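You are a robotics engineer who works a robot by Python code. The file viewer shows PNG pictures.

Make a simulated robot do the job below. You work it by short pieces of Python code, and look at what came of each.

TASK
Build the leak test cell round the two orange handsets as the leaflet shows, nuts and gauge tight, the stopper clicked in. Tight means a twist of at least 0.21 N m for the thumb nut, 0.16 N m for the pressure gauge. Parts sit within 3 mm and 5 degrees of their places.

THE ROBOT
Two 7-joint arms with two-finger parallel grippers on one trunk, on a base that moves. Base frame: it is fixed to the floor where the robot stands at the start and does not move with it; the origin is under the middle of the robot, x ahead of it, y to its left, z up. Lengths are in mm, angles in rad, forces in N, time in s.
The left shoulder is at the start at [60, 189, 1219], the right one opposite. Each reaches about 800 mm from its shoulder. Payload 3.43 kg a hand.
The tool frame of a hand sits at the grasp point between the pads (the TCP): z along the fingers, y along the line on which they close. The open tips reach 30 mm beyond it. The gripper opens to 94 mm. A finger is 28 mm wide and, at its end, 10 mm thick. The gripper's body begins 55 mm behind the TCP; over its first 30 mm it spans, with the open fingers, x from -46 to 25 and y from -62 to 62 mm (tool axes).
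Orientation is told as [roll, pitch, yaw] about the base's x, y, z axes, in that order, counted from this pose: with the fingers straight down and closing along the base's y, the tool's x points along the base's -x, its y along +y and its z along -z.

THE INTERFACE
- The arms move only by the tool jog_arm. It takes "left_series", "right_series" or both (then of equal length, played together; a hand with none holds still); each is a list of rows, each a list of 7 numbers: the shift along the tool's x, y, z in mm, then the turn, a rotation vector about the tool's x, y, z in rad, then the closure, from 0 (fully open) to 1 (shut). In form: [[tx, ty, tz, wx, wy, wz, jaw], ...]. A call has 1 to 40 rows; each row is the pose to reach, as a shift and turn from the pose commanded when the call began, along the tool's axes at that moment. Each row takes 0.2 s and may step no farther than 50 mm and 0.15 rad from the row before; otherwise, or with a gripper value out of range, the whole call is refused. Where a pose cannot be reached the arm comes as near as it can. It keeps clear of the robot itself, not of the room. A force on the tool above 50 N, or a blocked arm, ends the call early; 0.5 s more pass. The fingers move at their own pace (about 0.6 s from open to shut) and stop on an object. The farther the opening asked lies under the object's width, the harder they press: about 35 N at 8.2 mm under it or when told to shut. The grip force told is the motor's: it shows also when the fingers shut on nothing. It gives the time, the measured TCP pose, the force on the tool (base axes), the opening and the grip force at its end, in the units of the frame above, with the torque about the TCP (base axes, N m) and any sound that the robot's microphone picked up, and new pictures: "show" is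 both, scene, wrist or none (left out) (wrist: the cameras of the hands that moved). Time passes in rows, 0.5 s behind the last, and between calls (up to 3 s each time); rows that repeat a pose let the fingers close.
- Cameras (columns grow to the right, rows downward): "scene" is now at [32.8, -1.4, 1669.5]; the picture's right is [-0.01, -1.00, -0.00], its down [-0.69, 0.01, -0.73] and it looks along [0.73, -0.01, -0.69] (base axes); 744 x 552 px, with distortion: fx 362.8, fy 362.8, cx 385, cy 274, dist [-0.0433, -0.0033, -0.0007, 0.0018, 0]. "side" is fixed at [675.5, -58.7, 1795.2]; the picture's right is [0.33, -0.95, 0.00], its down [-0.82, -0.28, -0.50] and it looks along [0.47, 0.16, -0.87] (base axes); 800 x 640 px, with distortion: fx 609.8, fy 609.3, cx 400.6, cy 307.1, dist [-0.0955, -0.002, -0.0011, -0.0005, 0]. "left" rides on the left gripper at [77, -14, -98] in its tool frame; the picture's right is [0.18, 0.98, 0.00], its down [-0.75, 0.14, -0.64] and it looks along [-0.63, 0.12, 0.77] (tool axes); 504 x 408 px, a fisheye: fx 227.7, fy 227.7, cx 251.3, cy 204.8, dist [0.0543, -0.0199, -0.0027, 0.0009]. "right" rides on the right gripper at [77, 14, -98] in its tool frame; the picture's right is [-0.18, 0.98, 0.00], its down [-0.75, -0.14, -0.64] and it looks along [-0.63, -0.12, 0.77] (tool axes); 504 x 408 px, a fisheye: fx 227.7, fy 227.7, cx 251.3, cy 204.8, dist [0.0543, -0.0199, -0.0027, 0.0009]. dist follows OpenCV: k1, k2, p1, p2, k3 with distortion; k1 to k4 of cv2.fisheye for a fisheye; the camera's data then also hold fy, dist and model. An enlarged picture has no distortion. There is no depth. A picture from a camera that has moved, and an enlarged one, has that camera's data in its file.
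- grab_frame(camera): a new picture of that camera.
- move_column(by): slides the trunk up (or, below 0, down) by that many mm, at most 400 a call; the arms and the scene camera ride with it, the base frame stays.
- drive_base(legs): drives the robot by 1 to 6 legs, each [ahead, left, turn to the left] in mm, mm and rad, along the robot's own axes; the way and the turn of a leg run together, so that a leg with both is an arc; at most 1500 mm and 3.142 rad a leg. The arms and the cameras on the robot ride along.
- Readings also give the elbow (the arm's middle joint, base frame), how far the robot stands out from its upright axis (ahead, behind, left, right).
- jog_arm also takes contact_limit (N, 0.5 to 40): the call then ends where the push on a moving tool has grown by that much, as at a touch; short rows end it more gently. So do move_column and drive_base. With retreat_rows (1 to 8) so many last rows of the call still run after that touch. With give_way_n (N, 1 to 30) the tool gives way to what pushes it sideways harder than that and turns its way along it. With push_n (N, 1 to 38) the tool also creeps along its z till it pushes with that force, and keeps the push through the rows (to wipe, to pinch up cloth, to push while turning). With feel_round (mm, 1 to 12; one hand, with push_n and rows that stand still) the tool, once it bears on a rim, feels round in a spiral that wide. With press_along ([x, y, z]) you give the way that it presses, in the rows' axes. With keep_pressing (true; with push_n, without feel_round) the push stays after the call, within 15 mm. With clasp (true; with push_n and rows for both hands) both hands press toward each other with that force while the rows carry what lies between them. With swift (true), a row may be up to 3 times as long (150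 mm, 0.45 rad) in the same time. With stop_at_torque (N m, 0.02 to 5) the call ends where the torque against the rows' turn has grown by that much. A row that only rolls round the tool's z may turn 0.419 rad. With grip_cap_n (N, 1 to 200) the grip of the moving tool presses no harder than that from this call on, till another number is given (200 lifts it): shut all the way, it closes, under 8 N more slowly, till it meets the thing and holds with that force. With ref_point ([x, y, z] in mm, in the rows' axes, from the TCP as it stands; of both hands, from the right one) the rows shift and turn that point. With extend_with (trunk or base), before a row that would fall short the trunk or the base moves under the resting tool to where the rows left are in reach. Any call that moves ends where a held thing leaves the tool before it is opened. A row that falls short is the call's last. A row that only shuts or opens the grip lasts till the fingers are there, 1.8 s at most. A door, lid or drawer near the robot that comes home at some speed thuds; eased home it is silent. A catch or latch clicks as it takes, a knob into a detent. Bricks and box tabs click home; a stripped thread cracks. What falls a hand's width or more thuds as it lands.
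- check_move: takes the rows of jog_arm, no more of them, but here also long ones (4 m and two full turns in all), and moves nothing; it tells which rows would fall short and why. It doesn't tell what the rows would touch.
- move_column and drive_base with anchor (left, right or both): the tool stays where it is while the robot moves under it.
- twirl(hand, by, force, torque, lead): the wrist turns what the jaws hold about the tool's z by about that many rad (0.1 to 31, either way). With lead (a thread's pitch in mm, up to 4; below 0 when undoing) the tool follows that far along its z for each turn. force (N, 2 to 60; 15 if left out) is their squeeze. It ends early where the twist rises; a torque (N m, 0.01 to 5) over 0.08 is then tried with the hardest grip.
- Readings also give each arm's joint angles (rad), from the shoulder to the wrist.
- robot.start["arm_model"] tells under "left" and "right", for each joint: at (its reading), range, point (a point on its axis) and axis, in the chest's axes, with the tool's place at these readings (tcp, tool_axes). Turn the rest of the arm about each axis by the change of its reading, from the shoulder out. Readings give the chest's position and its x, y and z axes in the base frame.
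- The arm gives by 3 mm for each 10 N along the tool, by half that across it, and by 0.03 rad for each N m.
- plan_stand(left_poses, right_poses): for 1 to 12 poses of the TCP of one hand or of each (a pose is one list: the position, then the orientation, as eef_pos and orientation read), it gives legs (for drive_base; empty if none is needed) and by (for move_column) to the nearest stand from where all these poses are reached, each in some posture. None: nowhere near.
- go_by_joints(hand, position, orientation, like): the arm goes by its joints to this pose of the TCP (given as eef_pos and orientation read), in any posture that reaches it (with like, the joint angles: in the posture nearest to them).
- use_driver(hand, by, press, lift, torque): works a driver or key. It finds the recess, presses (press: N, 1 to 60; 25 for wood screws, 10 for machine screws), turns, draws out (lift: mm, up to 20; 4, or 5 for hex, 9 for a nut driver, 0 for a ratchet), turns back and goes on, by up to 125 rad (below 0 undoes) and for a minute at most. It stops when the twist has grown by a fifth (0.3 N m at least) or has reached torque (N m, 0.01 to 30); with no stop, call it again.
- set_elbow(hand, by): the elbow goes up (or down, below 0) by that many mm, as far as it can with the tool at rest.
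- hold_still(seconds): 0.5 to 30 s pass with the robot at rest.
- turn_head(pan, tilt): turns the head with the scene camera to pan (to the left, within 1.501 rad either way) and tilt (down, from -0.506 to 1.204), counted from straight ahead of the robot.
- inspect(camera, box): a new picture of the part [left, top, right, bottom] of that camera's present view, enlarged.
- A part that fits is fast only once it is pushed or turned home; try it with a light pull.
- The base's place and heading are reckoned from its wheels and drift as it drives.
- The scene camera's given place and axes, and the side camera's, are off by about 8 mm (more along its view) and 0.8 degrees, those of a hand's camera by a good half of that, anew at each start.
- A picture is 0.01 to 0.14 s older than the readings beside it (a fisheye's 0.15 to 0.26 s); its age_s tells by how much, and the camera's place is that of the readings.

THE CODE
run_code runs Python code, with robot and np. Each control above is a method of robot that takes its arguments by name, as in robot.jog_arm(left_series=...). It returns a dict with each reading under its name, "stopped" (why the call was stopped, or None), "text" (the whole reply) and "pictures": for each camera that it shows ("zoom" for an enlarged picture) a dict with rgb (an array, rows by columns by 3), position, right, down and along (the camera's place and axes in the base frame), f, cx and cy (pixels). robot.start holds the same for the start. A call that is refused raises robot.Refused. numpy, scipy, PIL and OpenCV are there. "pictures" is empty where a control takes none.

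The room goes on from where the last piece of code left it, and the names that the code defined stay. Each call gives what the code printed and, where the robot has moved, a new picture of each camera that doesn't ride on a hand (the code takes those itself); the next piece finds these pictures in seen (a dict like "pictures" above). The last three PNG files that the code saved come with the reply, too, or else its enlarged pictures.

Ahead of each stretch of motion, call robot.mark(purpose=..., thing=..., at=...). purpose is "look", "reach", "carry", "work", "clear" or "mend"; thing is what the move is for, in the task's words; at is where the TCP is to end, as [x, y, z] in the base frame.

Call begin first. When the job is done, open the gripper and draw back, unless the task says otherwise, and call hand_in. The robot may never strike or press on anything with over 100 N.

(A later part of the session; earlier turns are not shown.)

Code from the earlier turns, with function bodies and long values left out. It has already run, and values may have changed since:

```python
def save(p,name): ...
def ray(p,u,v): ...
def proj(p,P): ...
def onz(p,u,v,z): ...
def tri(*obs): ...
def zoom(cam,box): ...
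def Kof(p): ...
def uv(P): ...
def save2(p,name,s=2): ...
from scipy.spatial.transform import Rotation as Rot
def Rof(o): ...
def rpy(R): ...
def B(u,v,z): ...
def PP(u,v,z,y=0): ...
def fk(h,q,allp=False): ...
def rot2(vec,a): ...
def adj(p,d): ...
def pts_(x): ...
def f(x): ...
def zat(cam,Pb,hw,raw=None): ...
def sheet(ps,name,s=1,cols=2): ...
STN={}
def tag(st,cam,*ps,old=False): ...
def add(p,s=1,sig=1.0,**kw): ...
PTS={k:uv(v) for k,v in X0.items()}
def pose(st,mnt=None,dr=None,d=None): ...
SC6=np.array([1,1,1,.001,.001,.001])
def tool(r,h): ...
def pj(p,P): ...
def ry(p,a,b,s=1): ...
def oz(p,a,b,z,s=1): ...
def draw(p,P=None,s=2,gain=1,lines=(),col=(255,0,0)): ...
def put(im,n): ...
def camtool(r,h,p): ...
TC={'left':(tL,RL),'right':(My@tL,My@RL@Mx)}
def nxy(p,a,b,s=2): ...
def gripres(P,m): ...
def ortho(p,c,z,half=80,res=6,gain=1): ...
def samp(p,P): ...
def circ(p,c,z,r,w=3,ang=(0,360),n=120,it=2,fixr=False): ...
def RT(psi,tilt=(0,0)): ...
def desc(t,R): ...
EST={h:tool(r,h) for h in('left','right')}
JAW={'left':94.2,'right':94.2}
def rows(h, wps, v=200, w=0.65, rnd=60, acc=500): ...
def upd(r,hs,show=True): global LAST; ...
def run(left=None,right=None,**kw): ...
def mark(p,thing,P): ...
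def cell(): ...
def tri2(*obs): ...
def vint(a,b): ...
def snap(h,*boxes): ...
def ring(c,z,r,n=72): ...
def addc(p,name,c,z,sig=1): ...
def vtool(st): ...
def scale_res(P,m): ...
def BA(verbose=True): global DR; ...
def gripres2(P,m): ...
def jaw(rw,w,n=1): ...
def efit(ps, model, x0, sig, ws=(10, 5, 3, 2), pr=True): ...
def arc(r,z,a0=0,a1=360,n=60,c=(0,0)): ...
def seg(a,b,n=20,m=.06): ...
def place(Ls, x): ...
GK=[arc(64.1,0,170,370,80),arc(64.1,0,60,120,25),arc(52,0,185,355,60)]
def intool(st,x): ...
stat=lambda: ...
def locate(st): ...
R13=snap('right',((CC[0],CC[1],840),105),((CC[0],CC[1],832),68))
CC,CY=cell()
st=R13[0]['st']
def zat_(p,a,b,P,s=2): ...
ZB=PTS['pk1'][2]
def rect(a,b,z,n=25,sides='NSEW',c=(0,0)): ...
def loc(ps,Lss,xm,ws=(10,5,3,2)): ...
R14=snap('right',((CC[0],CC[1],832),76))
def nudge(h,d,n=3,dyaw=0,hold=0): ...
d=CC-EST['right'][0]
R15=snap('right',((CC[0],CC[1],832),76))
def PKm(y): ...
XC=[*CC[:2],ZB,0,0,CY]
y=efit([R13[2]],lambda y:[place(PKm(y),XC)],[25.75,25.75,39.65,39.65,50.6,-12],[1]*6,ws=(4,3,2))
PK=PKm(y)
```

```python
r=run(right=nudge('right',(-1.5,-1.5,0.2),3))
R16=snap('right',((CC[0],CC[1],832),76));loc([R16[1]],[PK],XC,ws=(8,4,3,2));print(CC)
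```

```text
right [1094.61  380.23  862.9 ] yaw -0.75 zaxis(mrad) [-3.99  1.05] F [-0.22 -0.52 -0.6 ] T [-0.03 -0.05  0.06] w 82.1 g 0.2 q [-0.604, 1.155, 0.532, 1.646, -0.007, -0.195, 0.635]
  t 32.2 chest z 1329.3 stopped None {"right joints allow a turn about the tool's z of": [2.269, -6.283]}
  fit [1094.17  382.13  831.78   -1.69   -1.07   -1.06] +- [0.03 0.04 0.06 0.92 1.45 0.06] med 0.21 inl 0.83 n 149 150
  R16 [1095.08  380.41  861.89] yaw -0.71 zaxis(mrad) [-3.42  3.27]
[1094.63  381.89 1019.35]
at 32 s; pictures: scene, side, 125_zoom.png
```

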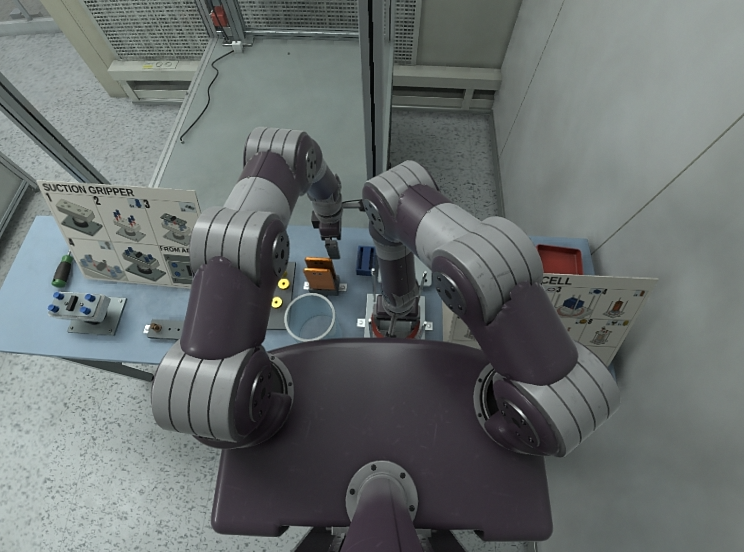

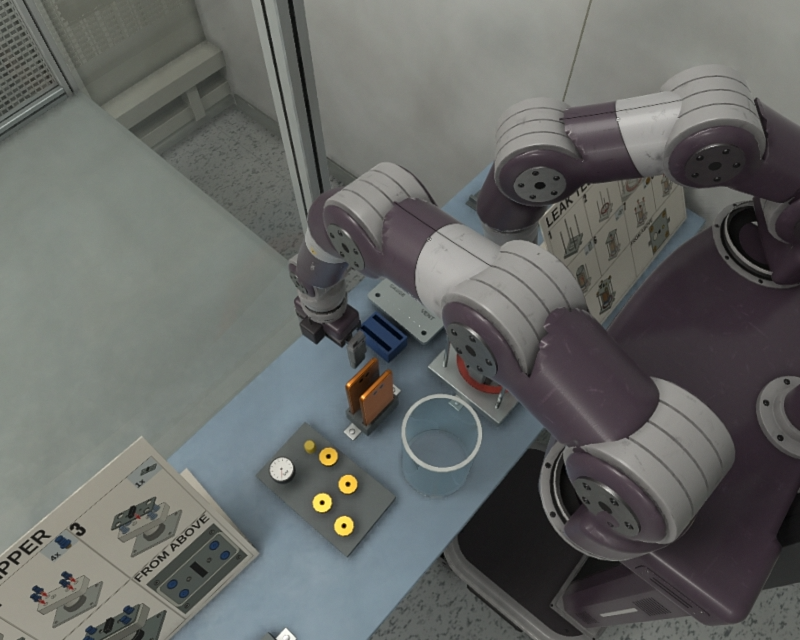

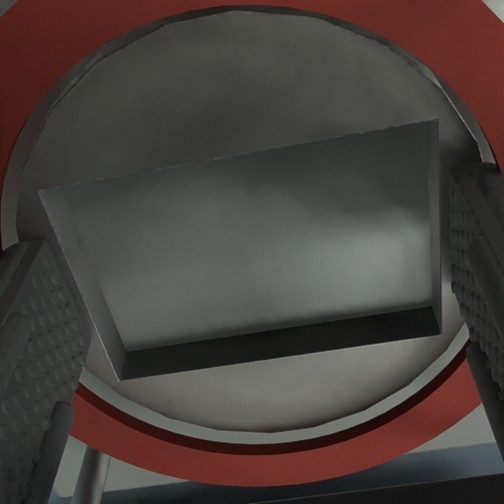

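```python
r=run(right=nudge('right',(-0.6,1.6,0),2))
R17=snap('right',((CC[0],CC[1],832),76));loc([R17[1]],[PK],XC,ws=(8,4,3,2));print(CC)
```

```text
right [1092.67  381.27  862.  ] yaw -0.75 zaxis(mrad) [-4.01 -0.95] F [-0.23 -0.75 -0.8 ] T [0.03 0.   0.02] w 82.1 g 0.0 q [-0.604, 1.157, 0.529, 1.641, -0.007, -0.188, 0.635]
  t 32.9 chest z 1329.3 stopped None {"right joints allow a turn about the tool's z of": [2.269, -6.283]}
  fit [1094.68  382.64  831.44   -3.56   -1.5    -0.88] +- [0.03 0.04 0.06 0.91 1.43 0.06] med 0.2 inl 0.84 n 150 150
  R17 [1094.12  381.31  862.26] yaw -0.72 zaxis(mrad) [-4.39  1.77]
[1094.63  381.89 1019.35]
at 33 s; pictures: scene, side, 129_zoom.png
```

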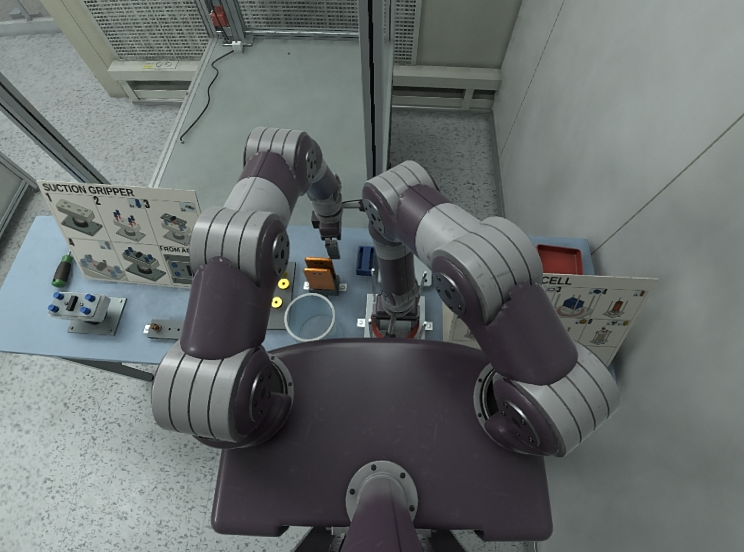

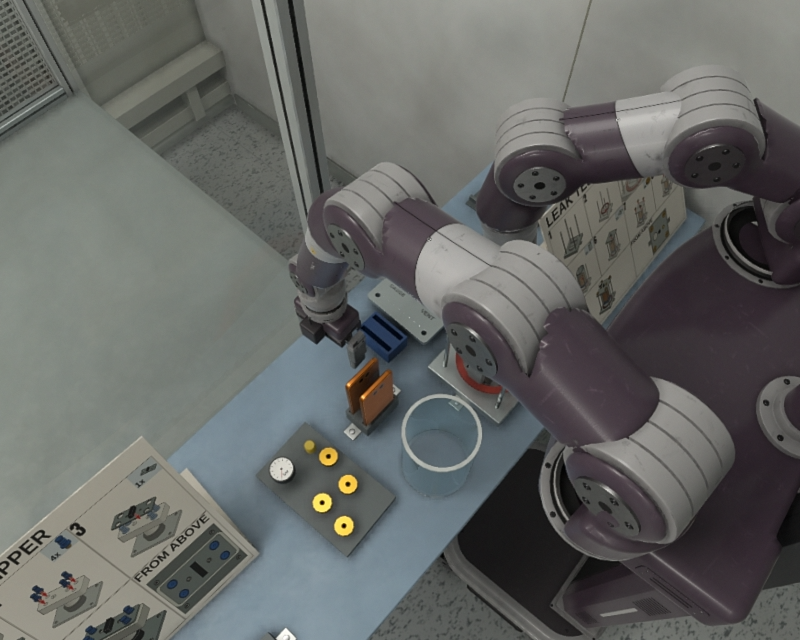

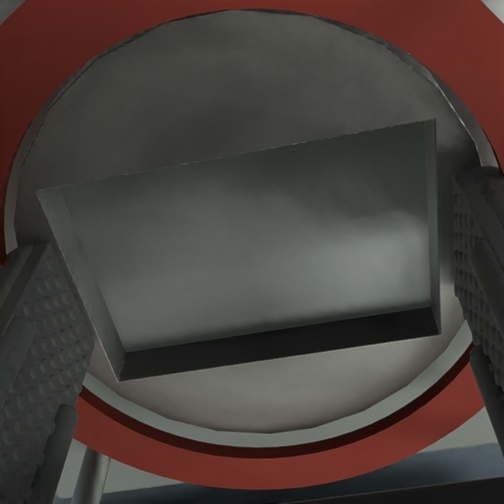

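```python
mark('clear','gasket',EST['right'][0])
r=run(right=[[0,0,0,0,0,0,1-76/94.2]]*2)
R18=snap('right',((CC[0],CC[1],828),100));loc([R18[1]],[PK],XC,ws=(8,4,3,2))
x=efit([R18[1]],lambda x:[place(GK[:2],x)],[*CC[:2],824,0,0,0],[3,3,5,50,50,.01])
put(draw(R18[1],gain=1.3),'a.png')
```

```text
right [1092.13  381.26  862.3 ] yaw -0.75 zaxis(mrad) [-3.01 -0.96] F [ 0.19 -0.15  0.18] T [ 0.04 -0.02 -0.01] w 75.0 g 0.1 q [-0.606, 1.157, 0.529, 1.641, -0.007, -0.187, 0.637]
  t 33.6 chest z 1329.3 stopped None {"right joints allow a turn about the tool's z of": [2.269, -6.283]}
  fit [1094.79  382.44  831.76   -1.21   -1.37   -0.91] +- [0.03 0.05 0.09 1.17 1.62 0.07] med 0.19 inl 0.9 n 147 150
  R18 [1093.48  381.57  862.27] yaw -0.69 zaxis(mrad) [-3.65 -1.59]
  fit [1094.47  382.02  824.57 -101.39  -51.74    0.  ] +- [0.04 0.03 0.13 1.85 2.75 0.01] med 0.54 inl 0.6 n 89 105
at 34 s; pictures: scene, side, a.png
```

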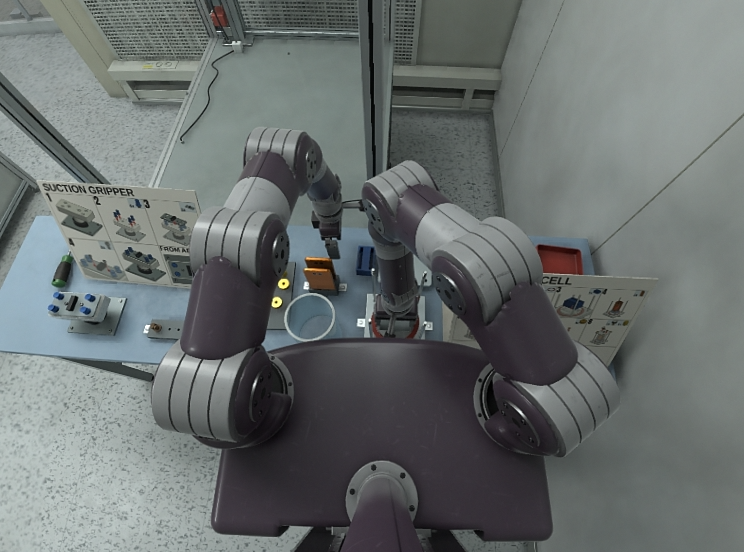

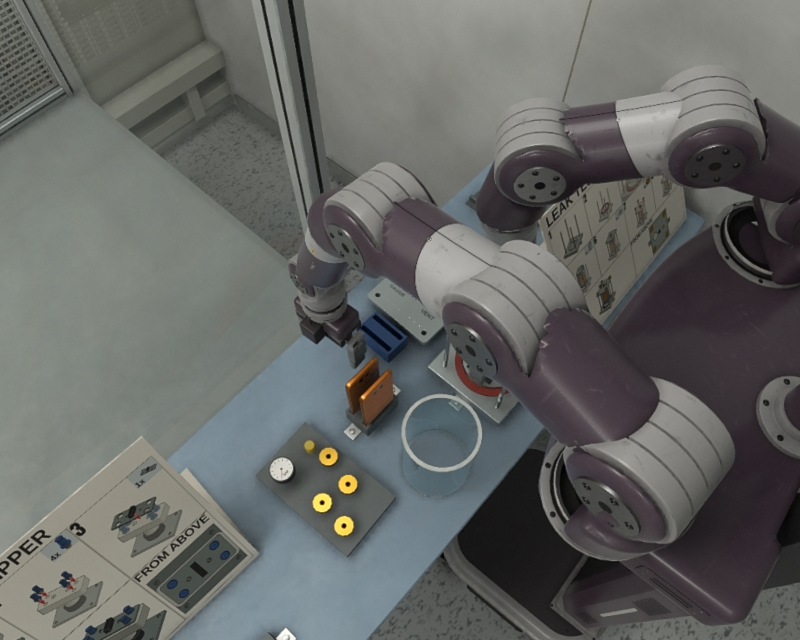

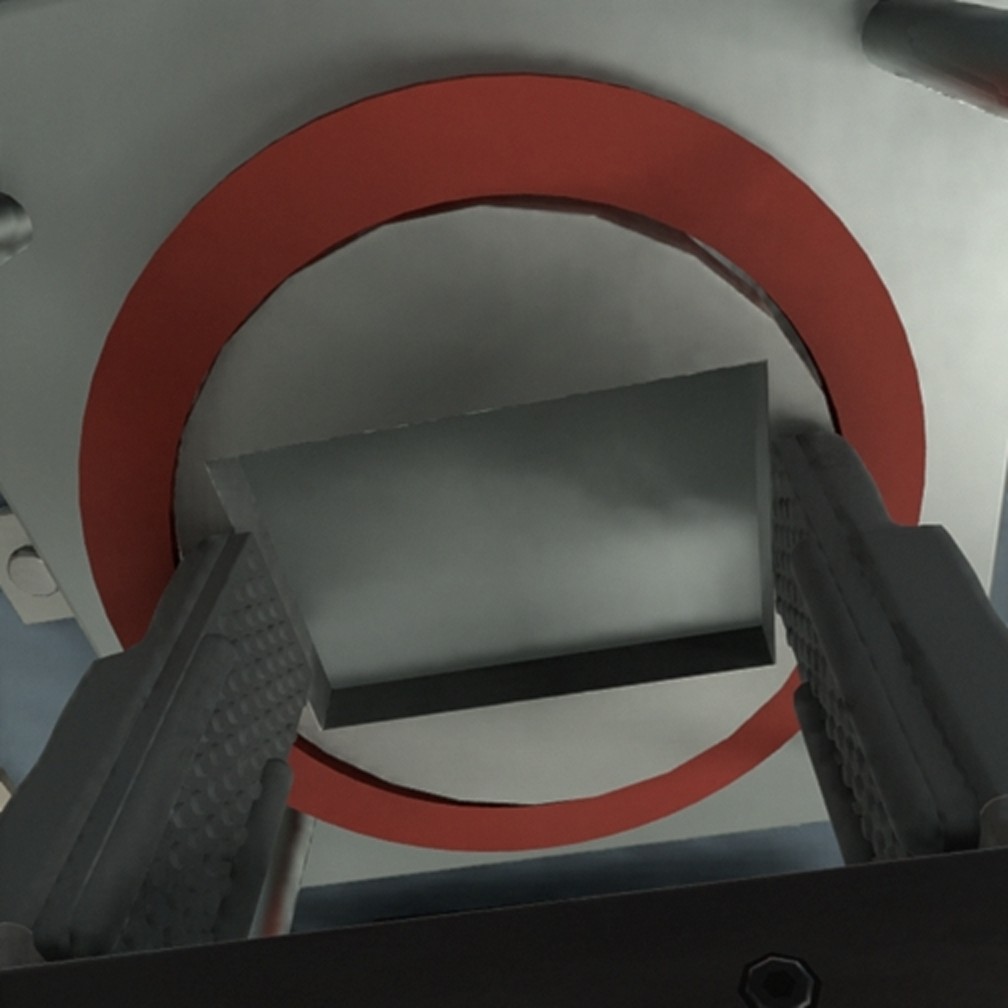

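```python
R19=snap('right',((CC[0],CC[1],828),100));loc([R19[1]],[PK],XC,ws=(8,4,3,2))
x=efit([R19[1]],lambda x:[place(GK[:2],x)],[*CC[:2],833,0,0,0],[3,3,5,50,50,.01],ws=(14,8,4,2))
S=snap('side',[420,330,540,426]);C=snap('scene',[345,280,445,350])
put(draw(R19[1],gain=1.3,lines=place(GK,x)),'a.png');put(draw(S[1],s=1,lines=[ring(CC,824,64)]),'b.png');put(draw(C[1],s=1,lines=[ring(CC,824,64)]),'c.png')
```

```text
fit [1094.78  382.44  831.77   -1.05   -1.53   -0.92] +- [0.03 0.06 0.09 1.19 1.62 0.07] med 0.19 inl 0.88 n 148 150
  R19 [1093.5   381.58  862.27] yaw -0.68 zaxis(mrad) [-3.81 -1.75]
  fit [1094.    382.46  829.99   -1.93 -103.32    0.  ] +- [0.04 0.02 0.06 1.23 1.9  0.01] med 0.11 inl 0.9 n 101 105
at 34 s; pictures: a.png, b.png, c.png
```

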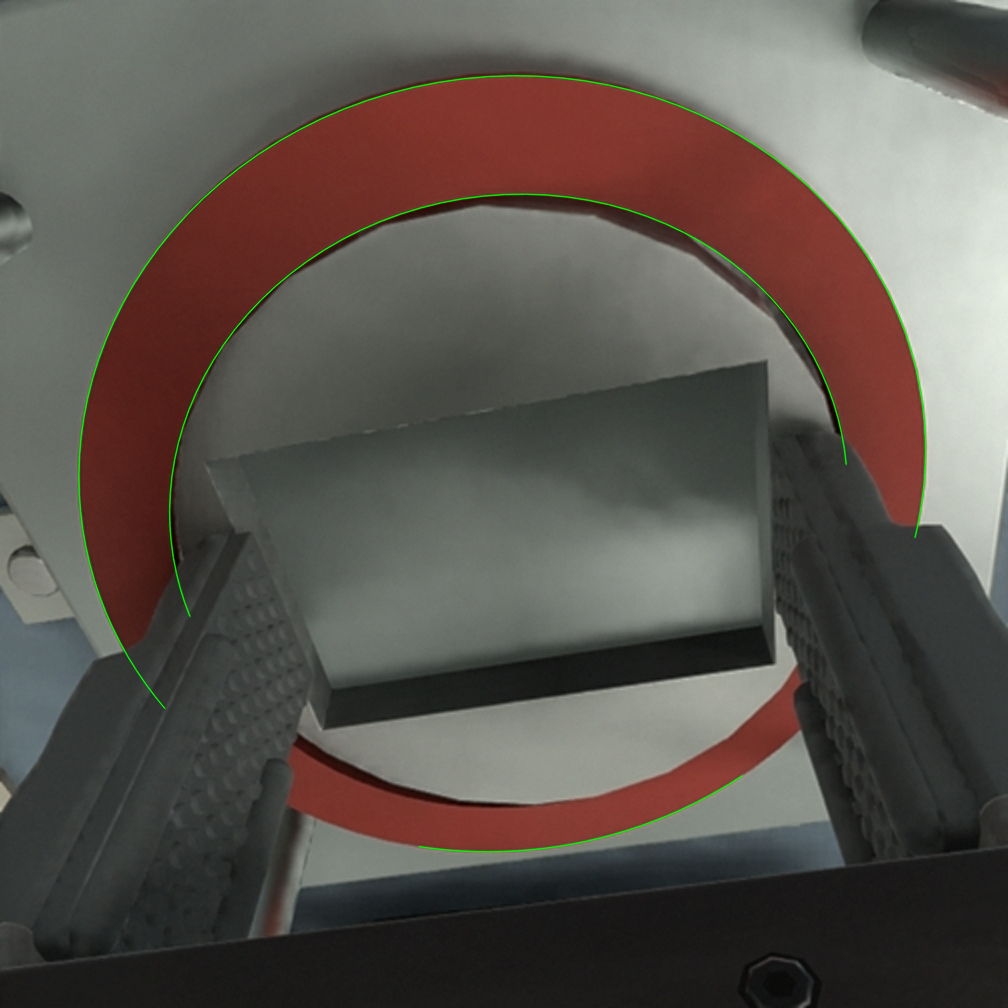

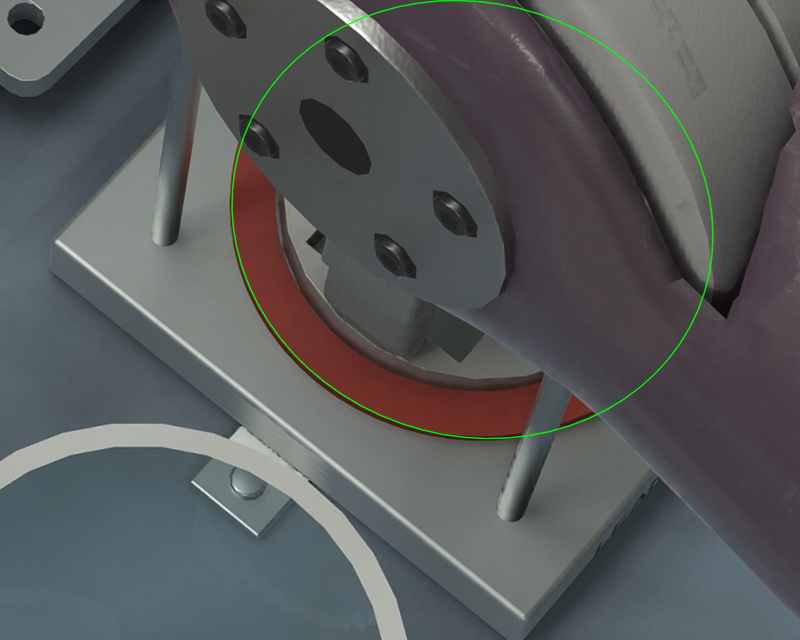

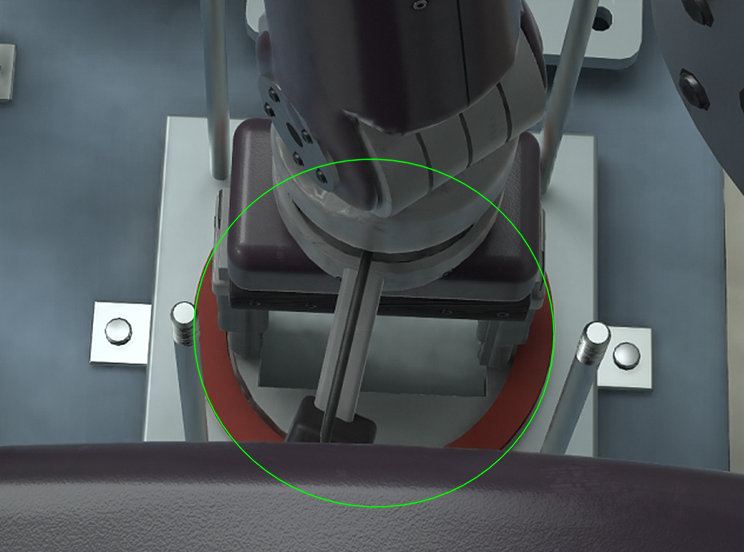

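```python
mark('mend','gasket',EST['right'][0])
r=run(right=[[0,0,0,0,0,0,1-81/94.2],[0,0,0,0,0,0,1-87/94.2],[0,0,0,0,0,0,1-87/94.2]])
R20=snap('right',((CC[0],CC[1],828),100));loc([R20[1]],[PK],XC,ws=(8,4,3,2))
x=efit([R20[1]],lambda x:[place(GK[:2],x)],[*CC[:2],824,0,0,0],[3,3,5,50,50,.01],ws=(14,8,4,2))
put(draw(R20[1],gain=1.3,lines=place(GK[:2],x)),'a.png')
```

```text
right [1092.25  380.99  862.1 ] yaw -0.69 zaxis(mrad) [-0.04 -3.  ] F [-0.38 -0.18  0.37] T [ 0.02 -0.04 -0.01] w 87.2 g 0.1 q [-0.606, 1.157, 0.527, 1.639, -0.005, -0.183, 0.637]
  t 34.8 chest z 1329.3 stopped None {"right joints allow a turn about the tool's z of": [2.269, -6.283]}
  fit [1094.46  382.23  832.16   -1.43   -0.57   -0.83] +- [0.03 0.06 0.09 1.15 1.61 0.07] med 0.19 inl 0.86 n 147 150
  R22 [1093.5   381.35  861.74] yaw -0.80 zaxis(mrad) [-0.44 -1.04]
  fit [1095.46  381.93  820.29  -34.44  -40.48    0.  ] +- [0.05 0.03 0.11 1.97 3.12 0.01] med 0.52 inl 0.6 n 99 105
at 35 s; pictures: scene, side, a.png
```

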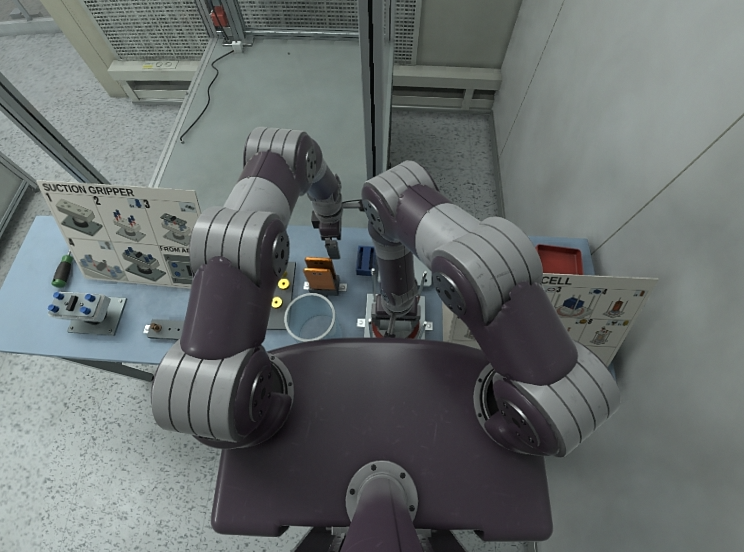

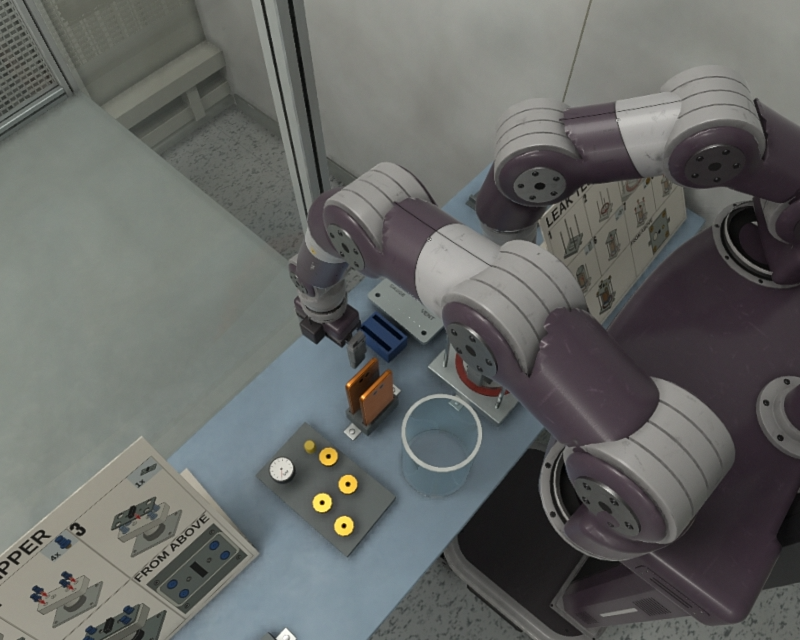

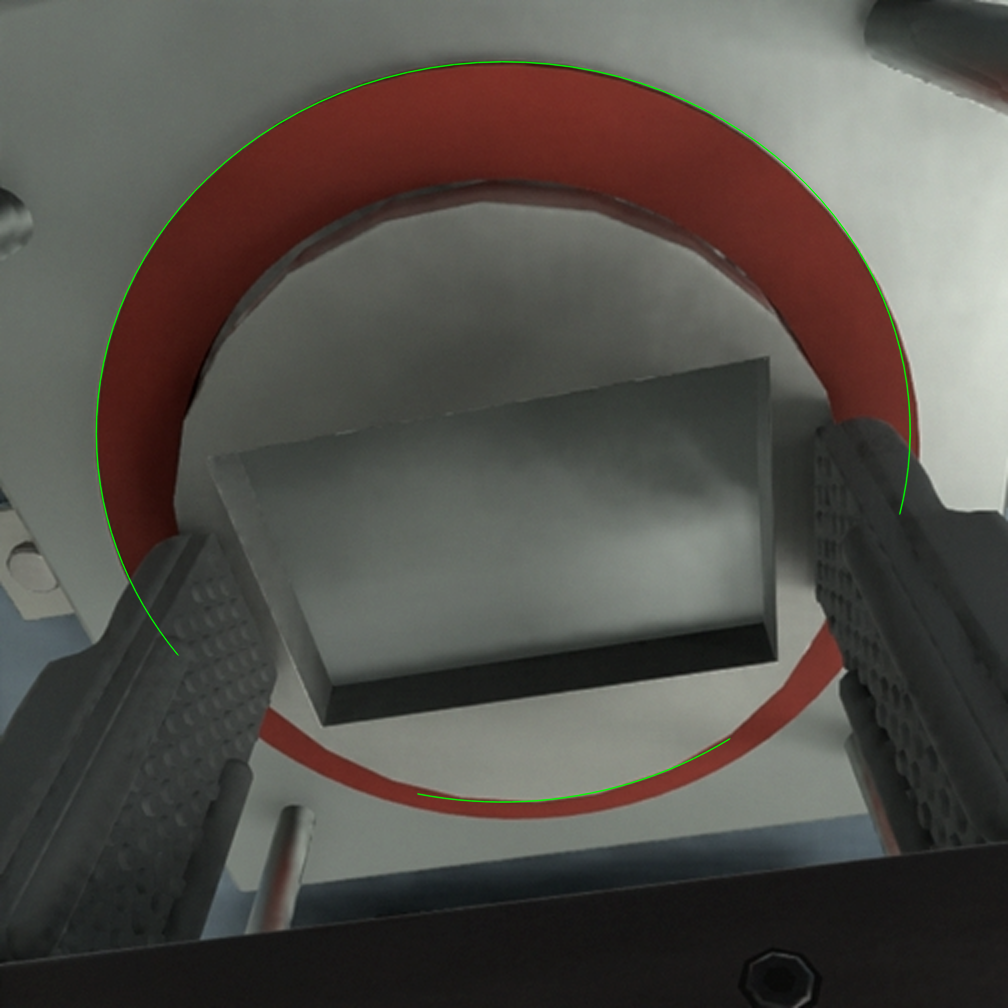

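```python
x=efit([R20[1]],lambda x:[place([GK[0][:25],GK[0][-25:],GK[1],GK[2][12:-12]],x)],[*CC[:2],824,0,0,0],[3,3,5,50,50,.01],ws=(4,3,2))
cn=np.mean([PTS['cn%d'%i] for i in(1,2,3,4)],0);e=PTS['cn1']-PTS['cn2']+PTS['cn4']-PTS['cn3'];cny=np.degrees(np.arctan2(e[1],e[0]));print(cn,cny)
EST['left']=vtool('L4')
rr=rows('right',[((CC[0],CC[1],1120),None,None),((1270,545,1120),RT(-3),50)],v=170,rnd=50)
rl=rows('left',[((cn[0],cn[1],898),RT(cny),None),((cn[0],cn[1],874),None,None)],v=100,rnd=25)
rl=[[0,0,0,0,0,0,0]]*(len(rr)-len(rl)+2)+rl
print(len(rr),len(rl))
mark('reach','blue cradle',(cn[0],cn[1],848))
r=run(left=rl,right=rr)
L23=snap('left',(cn,85));C23=snap('scene',[335,222,459,314],[335,255,459,347])
put(draw(L23[1],[PTS['cn%d'%i] for i in(1,2,3,4)]+[PTS['lid3'],PTS['lid4']],gain=1.5),'a.png');put(draw(C23[2],s=1,lines=[ring(CC,824,64)]),'b.png')
```

```text
fit [1095.61  382.09  823.03    4.87   -4.29   -0.  ] +- [0.03 0.02 0.07 1.17 1.95 0.01] med 0.15 inl 0.93 n 104 111
[1008.66  562.85  833.96] 88.16025031952655
16 18
left [1004.95  561.95  875.5 ] yaw 88.17 zaxis(mrad) [ 3.97 -1.13] F [-0.39  0.16 -0.9 ] T [-0.01  0.02 -0.01] w 94.3 g 0.0 q [-0.298, 1.344, 0.26, 1.199, 0.017, 0.335, 1.81]
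right [1268.37  547.13 1121.3 ] yaw -2.87 zaxis(mrad) [0.1 2. ] F [0.59 0.14 0.7 ] T [-0.01 -0.   -0.01] w 51.3 g 0.1 q [0.037, 0.597, 0.225, 1.789, 0.0, 0.527, 0.026]
  t 39.5 chest z 1329.7 stopped None {"left joints allow a turn about the tool's z of": [4.712, -1.047], "right joints allow a turn about the tool's z of": [2.967, -2.967]}
at 40 s; pictures: scene, side, a.png, b.png
```

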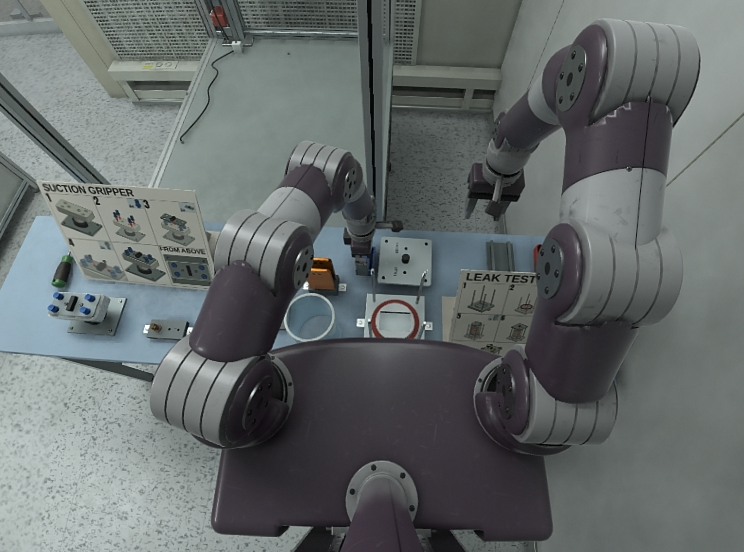

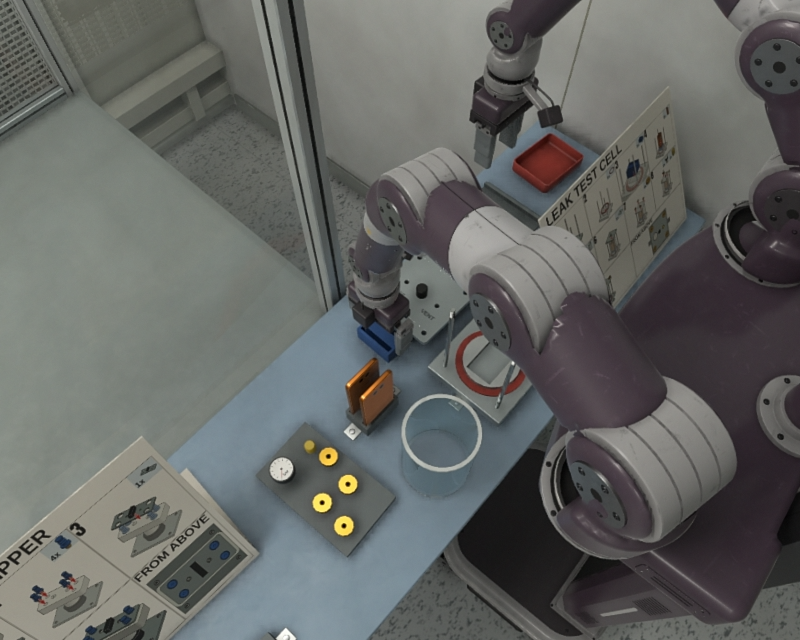

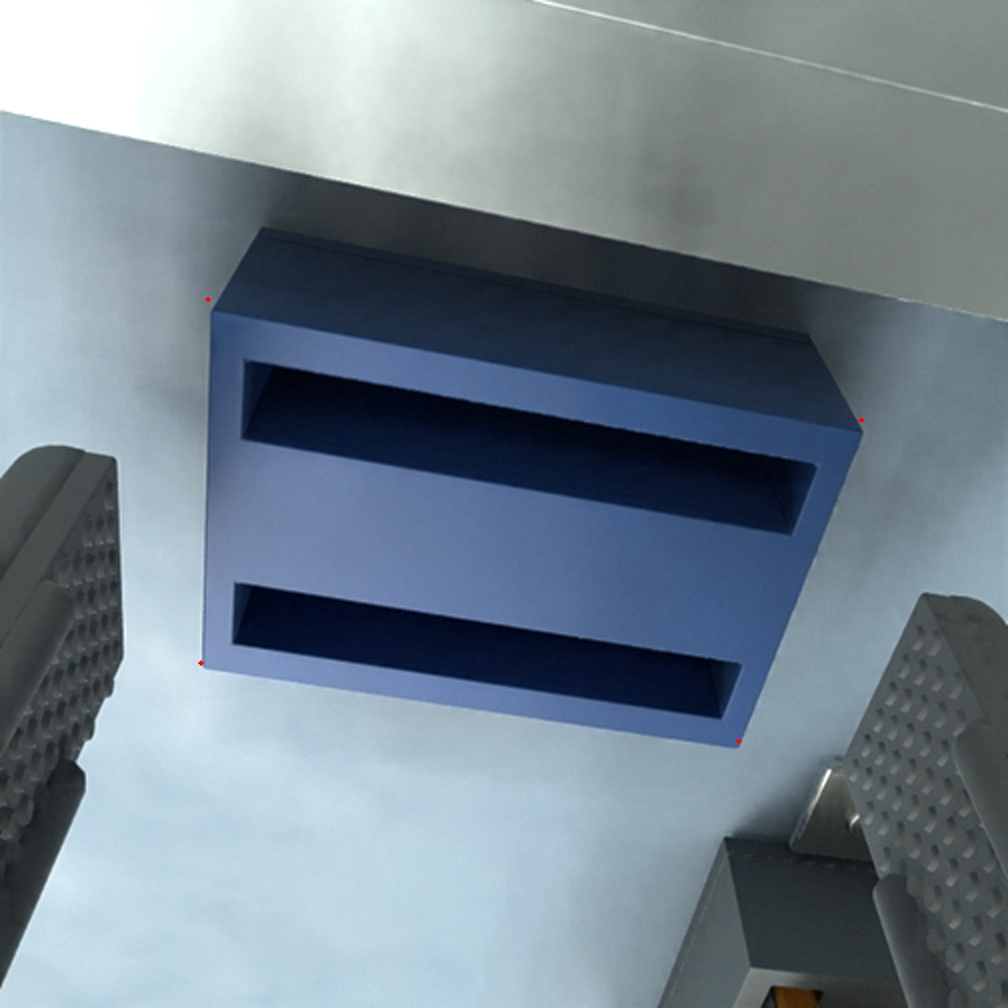

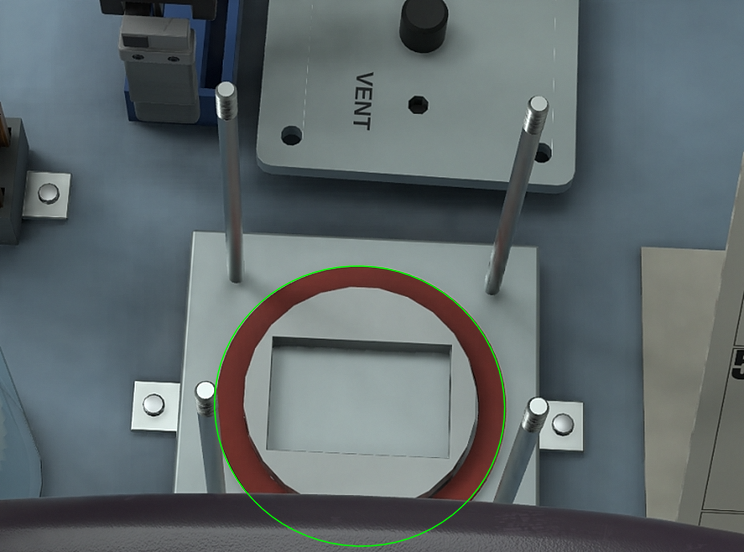

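```python
p=L23[1];ZC=cn[2]
Q=np.array([oz(p,a,b,ZC,2) for a,b in((211,310),(863,432),(738,748),(203,668),(245,359),(817,463),(792,534),(242,439),(234,582),(742,662),(722,718),(232,644))]);c0=Q[:4].mean(0)
Rz=lambda d:Rot.from_euler('z',d,degrees=True).as_matrix()
print(c0,(Q-c0)@Rz(cny),zat_(p,263,227,Q[0]),zat_(p,808,334,Q[1]))
def CRm(y): return rect(y[0],y[1],0)+rect(y[2],y[3],0,12,c=(0,y[4]))+rect(y[2],y[3],0,12,c=(0,-y[4]))+rect(y[0],y[1],-y[5],sides='S')
y=efit([p],lambda y:[place(CRm(y[6:]),y[:6])],[*c0,0,0,cny,38.7,24.75,34.7,5.4,15,32],[2,2,1.5,2,2,.5,.1,.3,1,1,1,1],ws=(6,4,3,2));CR=CRm(y[6:]);CRD=y[6:]
EST['left']=vtool(p['st']);print(desc(*EST['left']))
mark('reach','blue cradle',(y[0],y[1],y[2]+14.5))
rw=rows('left',[((y[0],y[1],y[2]+30),RT(y[5]),None),((y[0],y[1],y[2]+14.5),None,88)],v=45,rnd=6)
r=run(left=jaw(jaw(rw,80),66,2))
L25=snap('left',((y[0],y[1],y[2]),85));p=L25[1]
x=efit([p],lambda x:[place(CR,x)],y[:6],[3,3,2,5,5,1]);a,b=intool(p['st'],x);print(a,b)
put(draw(p,lines=place(CR,x),gain=1.5),'a.png')
```

```text
[1007.45  562.42  833.96] [[ 38.61 -24.93   0.  ]
 [-38.81 -24.47   0.  ]
 [-38.64  24.88   0.  ]
 [ 38.83  24.52   0.  ]
 [ 34.66 -20.03   0.  ]
 [-34.73 -19.69   0.  ]
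 [-34.9   -9.91   0.  ]
 [ 34.66 -10.18   0.  ]
 [ 35.01   9.94   0.  ]
 [-34.59  10.16   0.  ]
 [-34.71  20.     0.  ]
 [ 34.99  19.79   0.  ]] [1033.44  599.91  799.69] [1030.68  522.82  800.19]
  fit [1007.65  562.53  834.44    0.53   -0.11   87.79   38.7    24.65   34.71    4.89   14.89   34.08] +- [0.18 0.03 0.33 1.47 1.67 0.04 0.09 0.07 0.09 0.02 0.05 0.25] med 0.09 inl 1.0 n 221 221
[1003.95  561.36  874.66] yaw 88.16 zaxis(mrad) [ 6.16 -3.39]
left [1008.77  563.97  849.4 ] yaw 87.77 zaxis(mrad) [-5.92  2.23] F [ 0.26 -0.13  0.29] T [ 0.05 -0.03 -0.01] w 77.7 g 34.5 q [-0.312, 1.442, 0.241, 1.11, -0.016, 0.346, 1.845]
  t 41.6 chest z 1329.7 stopped None {"left joints allow a turn about the tool's z of": [4.712, -1.047]}
  fit [1008.74  563.04  833.7     1.22    3.16   87.85] +- [0.02 0.02 0.04 1.47 0.71 0.04] med 0.18 inl 0.92 n 221 221
[ 0.81 -0.25 14.52] [[-0. -1. -0.]
 [-1.  0.  0.]
 [-0.  0. -1.]]
at 42 s; pictures: scene, side, a.png
```

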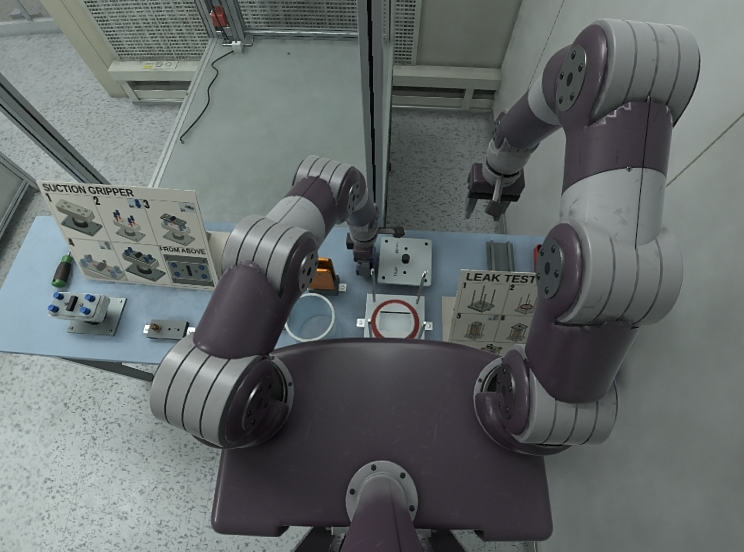

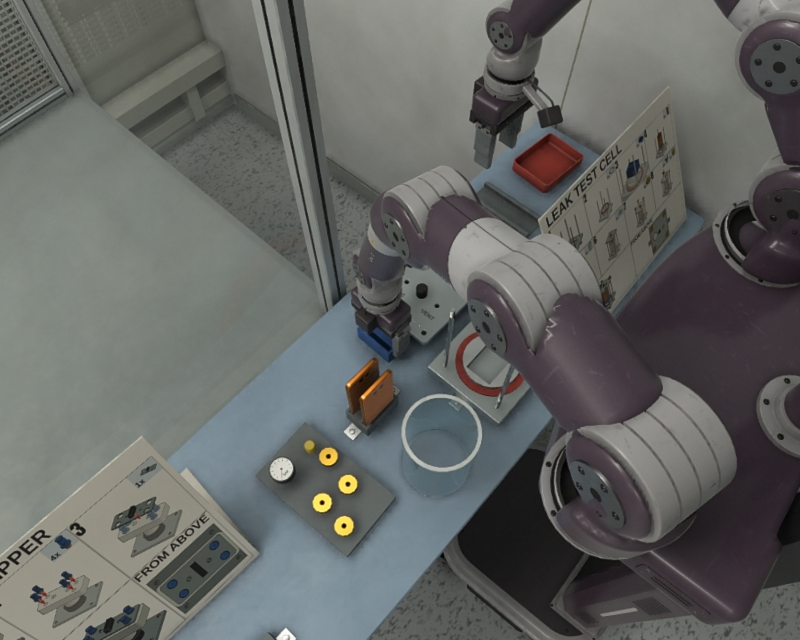

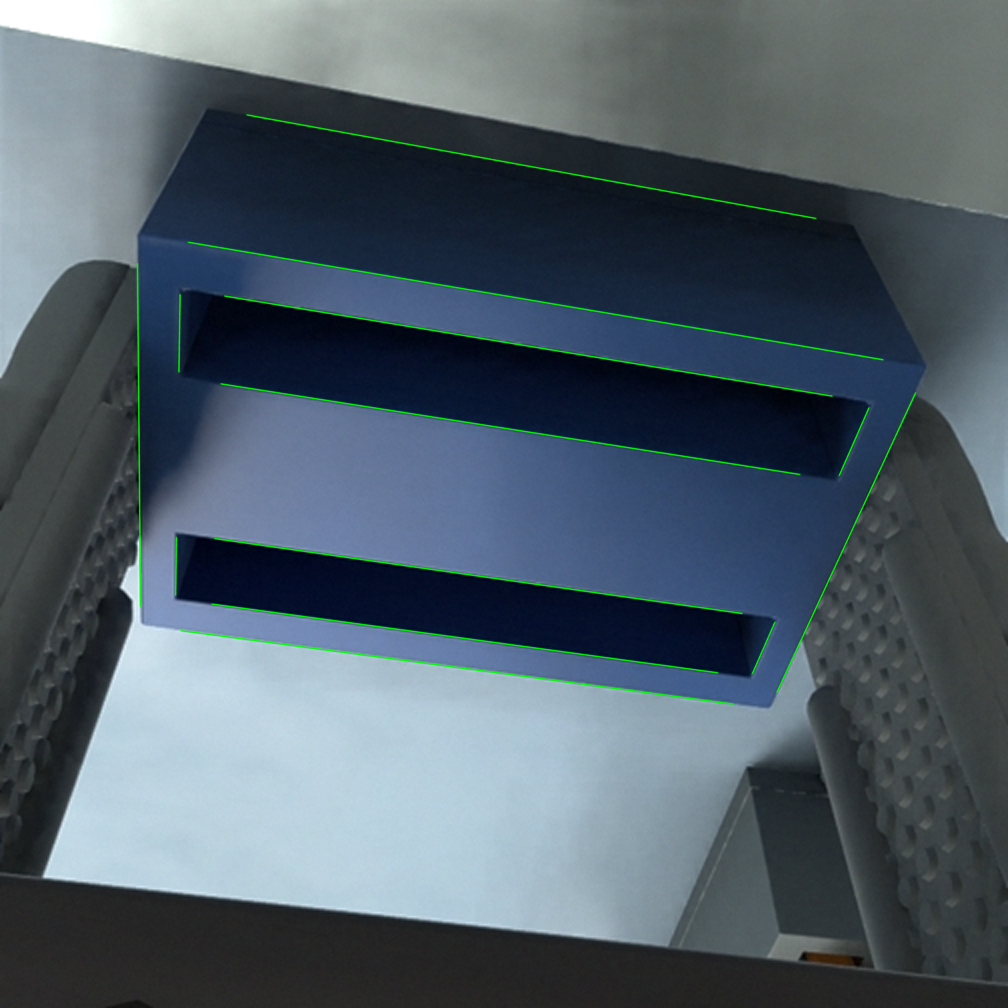

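```python
CMD={};COV={};LOG=[]
def reset(h,sp=1.5,sr=.003): CMD[h]=(EST[h][0].copy(),EST[h][1].copy());COV[h]=np.diag([sp**2]*3+[sr**2]*3)
for h in TC: reset(h)
CMD['left']=(CMD['left'][0],Rot.from_rotvec([0,-.002,0]).as_matrix()@CMD['left'][1])
SH={'left':np.array([881,146.]),'right':np.array([1259,149.])}
def skew(v): return np.array([[0,-v[2],v[1]],[v[2],0,-v[0]],[-v[1],v[0],0]])
def run(left=None,right=None,**kw):
    a={h:s for h,s in(('left',left),('right',right)) if s is not None};n=max(len(s) for s in a.values())
    a={k:s+[s[-1]]*(n-len(s)) for k,s in a.items()}
    r=robot.jog_arm(**{h+'_series':s for h,s in a.items()},**kw);upd(r,list(a))
    for h,s in a.items():
        JAW[h]=94.2*(1-s[-1][6]);t,R=CMD[h];d=R@np.array(s[-1][:3]);t=t+d;R=R@Rot.from_rotvec(s[-1][3:6]).as_matrix()
        Fm=np.eye(6);Fm[:3,3:]=-skew(d);Pm=Fm@COV[h]@Fm.T+np.diag([.1**2]*3+[.0002**2]*3)
        if r['stopped'] or 'push_n' in kw or 'give_way_n' in kw: reset(h);continue
        e=np.r_[EST[h][0]-t,Rot.from_matrix(EST[h][1]@R.T).as_rotvec()];K=Pm@np.linalg.inv(Pm+np.diag([1.5**2,1.5**2,1]+[.003**2]*3));c=K@e
        CMD[h]=(t+c[:3],Rot.from_rotvec(c[3:]).as_matrix()@R);COV[h]=(np.eye(6)-K)@Pm;print('  cmd',h,desc(*CMD[h]),'innov',e/SC6)
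    return r
def crow(h,wps,**kw):
    e=EST[h];EST[h]=CMD[h]
    try: return rows(h,wps,**kw)
    finally: EST[h]=e
def lag(h):
    rad=EST[h][0][:2]-SH[h];rad/=np.linalg.norm(rad);e=EST[h][0]-CMD[h][0];print('  actual-cmd tang %.2f rad %.2f z %.2f'%(e[0]*rad[1]-e[1]*rad[0],e[:2]@rad,e[2]))
def toolfor(hold,P,yaw):
    R=Rz(yaw)@hold[1].T;return np.array(P)-R@hold[0],R
HC=(a,b);t,R=toolfor(HC,(CC[0],CC[1],ZB+34+5),CY);print(desc(t,R))
t0=CMD['left'][0]
mark('carry','blue cradle',t-[0,0,17])
rw=crow('left',[((t0[0],t0[1],930),None,None),((1015,540,1110),RT(50),None),((t[0],t[1],1110),R,None),(t,None,None)],v=170,rnd=[30,50,30])
print(len(rw),robot.check_move(left_series=rw)['text'])
r=run(left=rw)
L26=snap('left',((CC[0],CC[1],850),100));p=L26[1]
put(draw(p,stat(),gain=1.5),'a.png')
```

```text
[1094.4   382.66  885.41] yaw -1.01 zaxis(mrad) [-0.45  2.43]
23 every row is in reach
left [1095.86  382.7   885.  ] yaw -1.44 zaxis(mrad) [0.08 3.  ] F [-0.72 -0.08 -1.5 ] T [ 0.02 -0.01  0.01] w 77.7 g 35.3 q [-0.75, 1.14, 0.414, 1.658, 0.024, -0.072, 0.689]
  t 46.6 chest z 1328.8 stopped None {"left joints allow a turn about the tool's z of": [6.283, -5.061]}
  cmd left [1094.83  382.53  885.11] yaw -1.20 zaxis(mrad) [-0.3   2.79] innov [ 1.47  0.04 -0.41  0.57 -0.5  -7.47]
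at 47 s; pictures: scene, side, a.png
```

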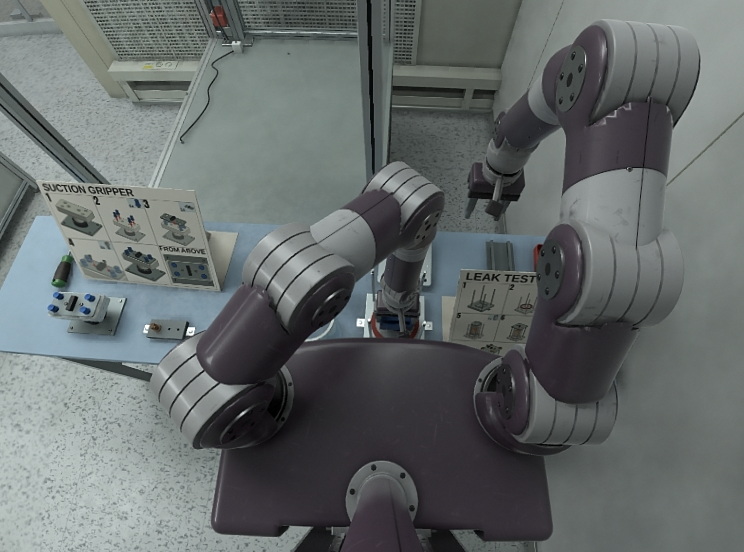

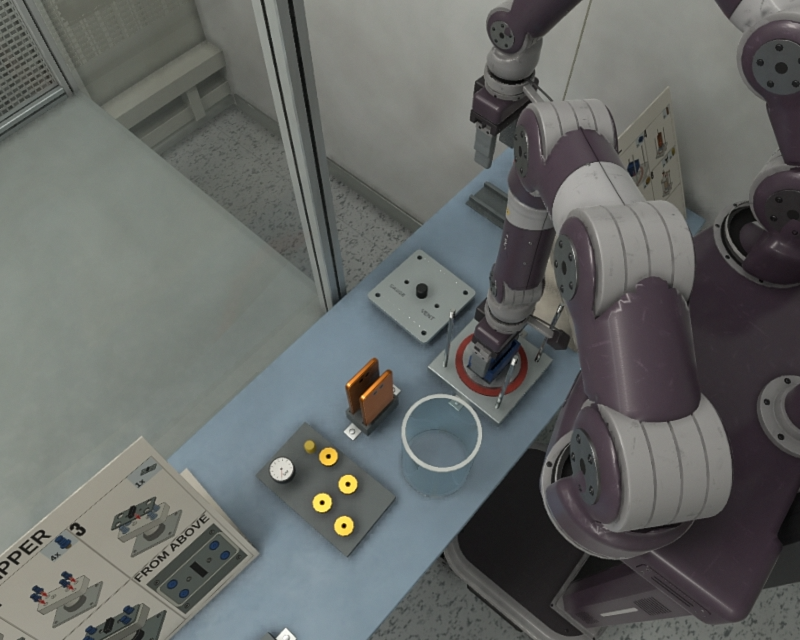

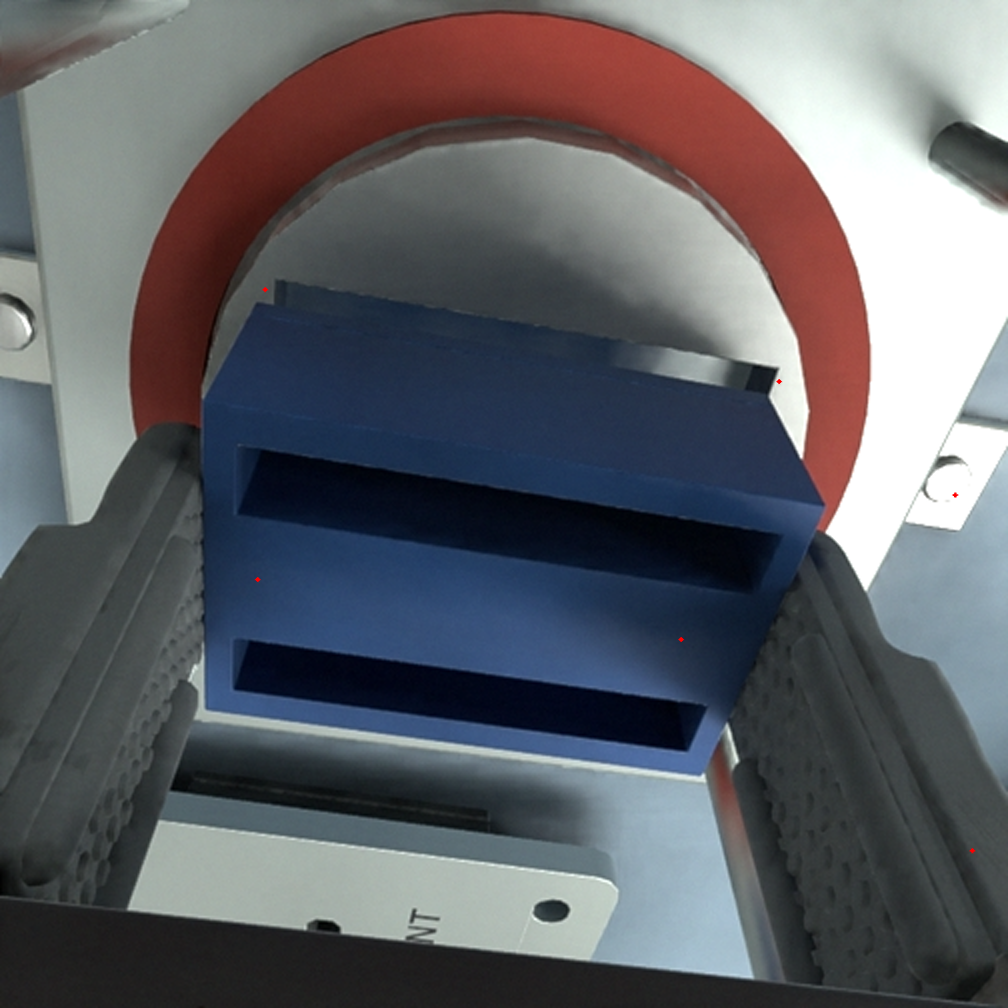

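```python
upd(robot.hold_still(seconds=0.5),['left'])
L27=snap('left',((CC[0],CC[1],850),104));p=L27[1];S27=snap('side',[425,310,557,425])
put(draw(p,stat()+[PTS['lid3']],gain=1.2),'a.png')
t,R=vtool(p['st']);x=efit([p],lambda x:[place(CR,x)],[*(t+R@HC[0]),0,0,CY],[3,3,2,5,5,1]);print(intool(p['st'],x)[0])
put(draw(S27[1],stat(),s=1,lines=place(CR,x)),'b.png')
```

```text
left [1095.83  382.79  885.3 ] yaw -1.44 zaxis(mrad) [0.08 3.  ] F [ 0.21  0.12 -1.31] T [-0.02  0.02  0.04] w 77.7 g 35.1 q [-0.749, 1.14, 0.414, 1.658, 0.024, -0.072, 0.688]
  t 47.1 chest z 1328.8 stopped None {}
  fit [1096.25  381.54  869.96   -1.38    2.74   -1.3 ] +- [0.03 0.04 0.05 1.18 2.04 0.07] med 0.22 inl 0.83 n 208 221
[ 0.81 -0.27 14.51]
at 47 s; pictures: scene, side, a.png, b.png
```

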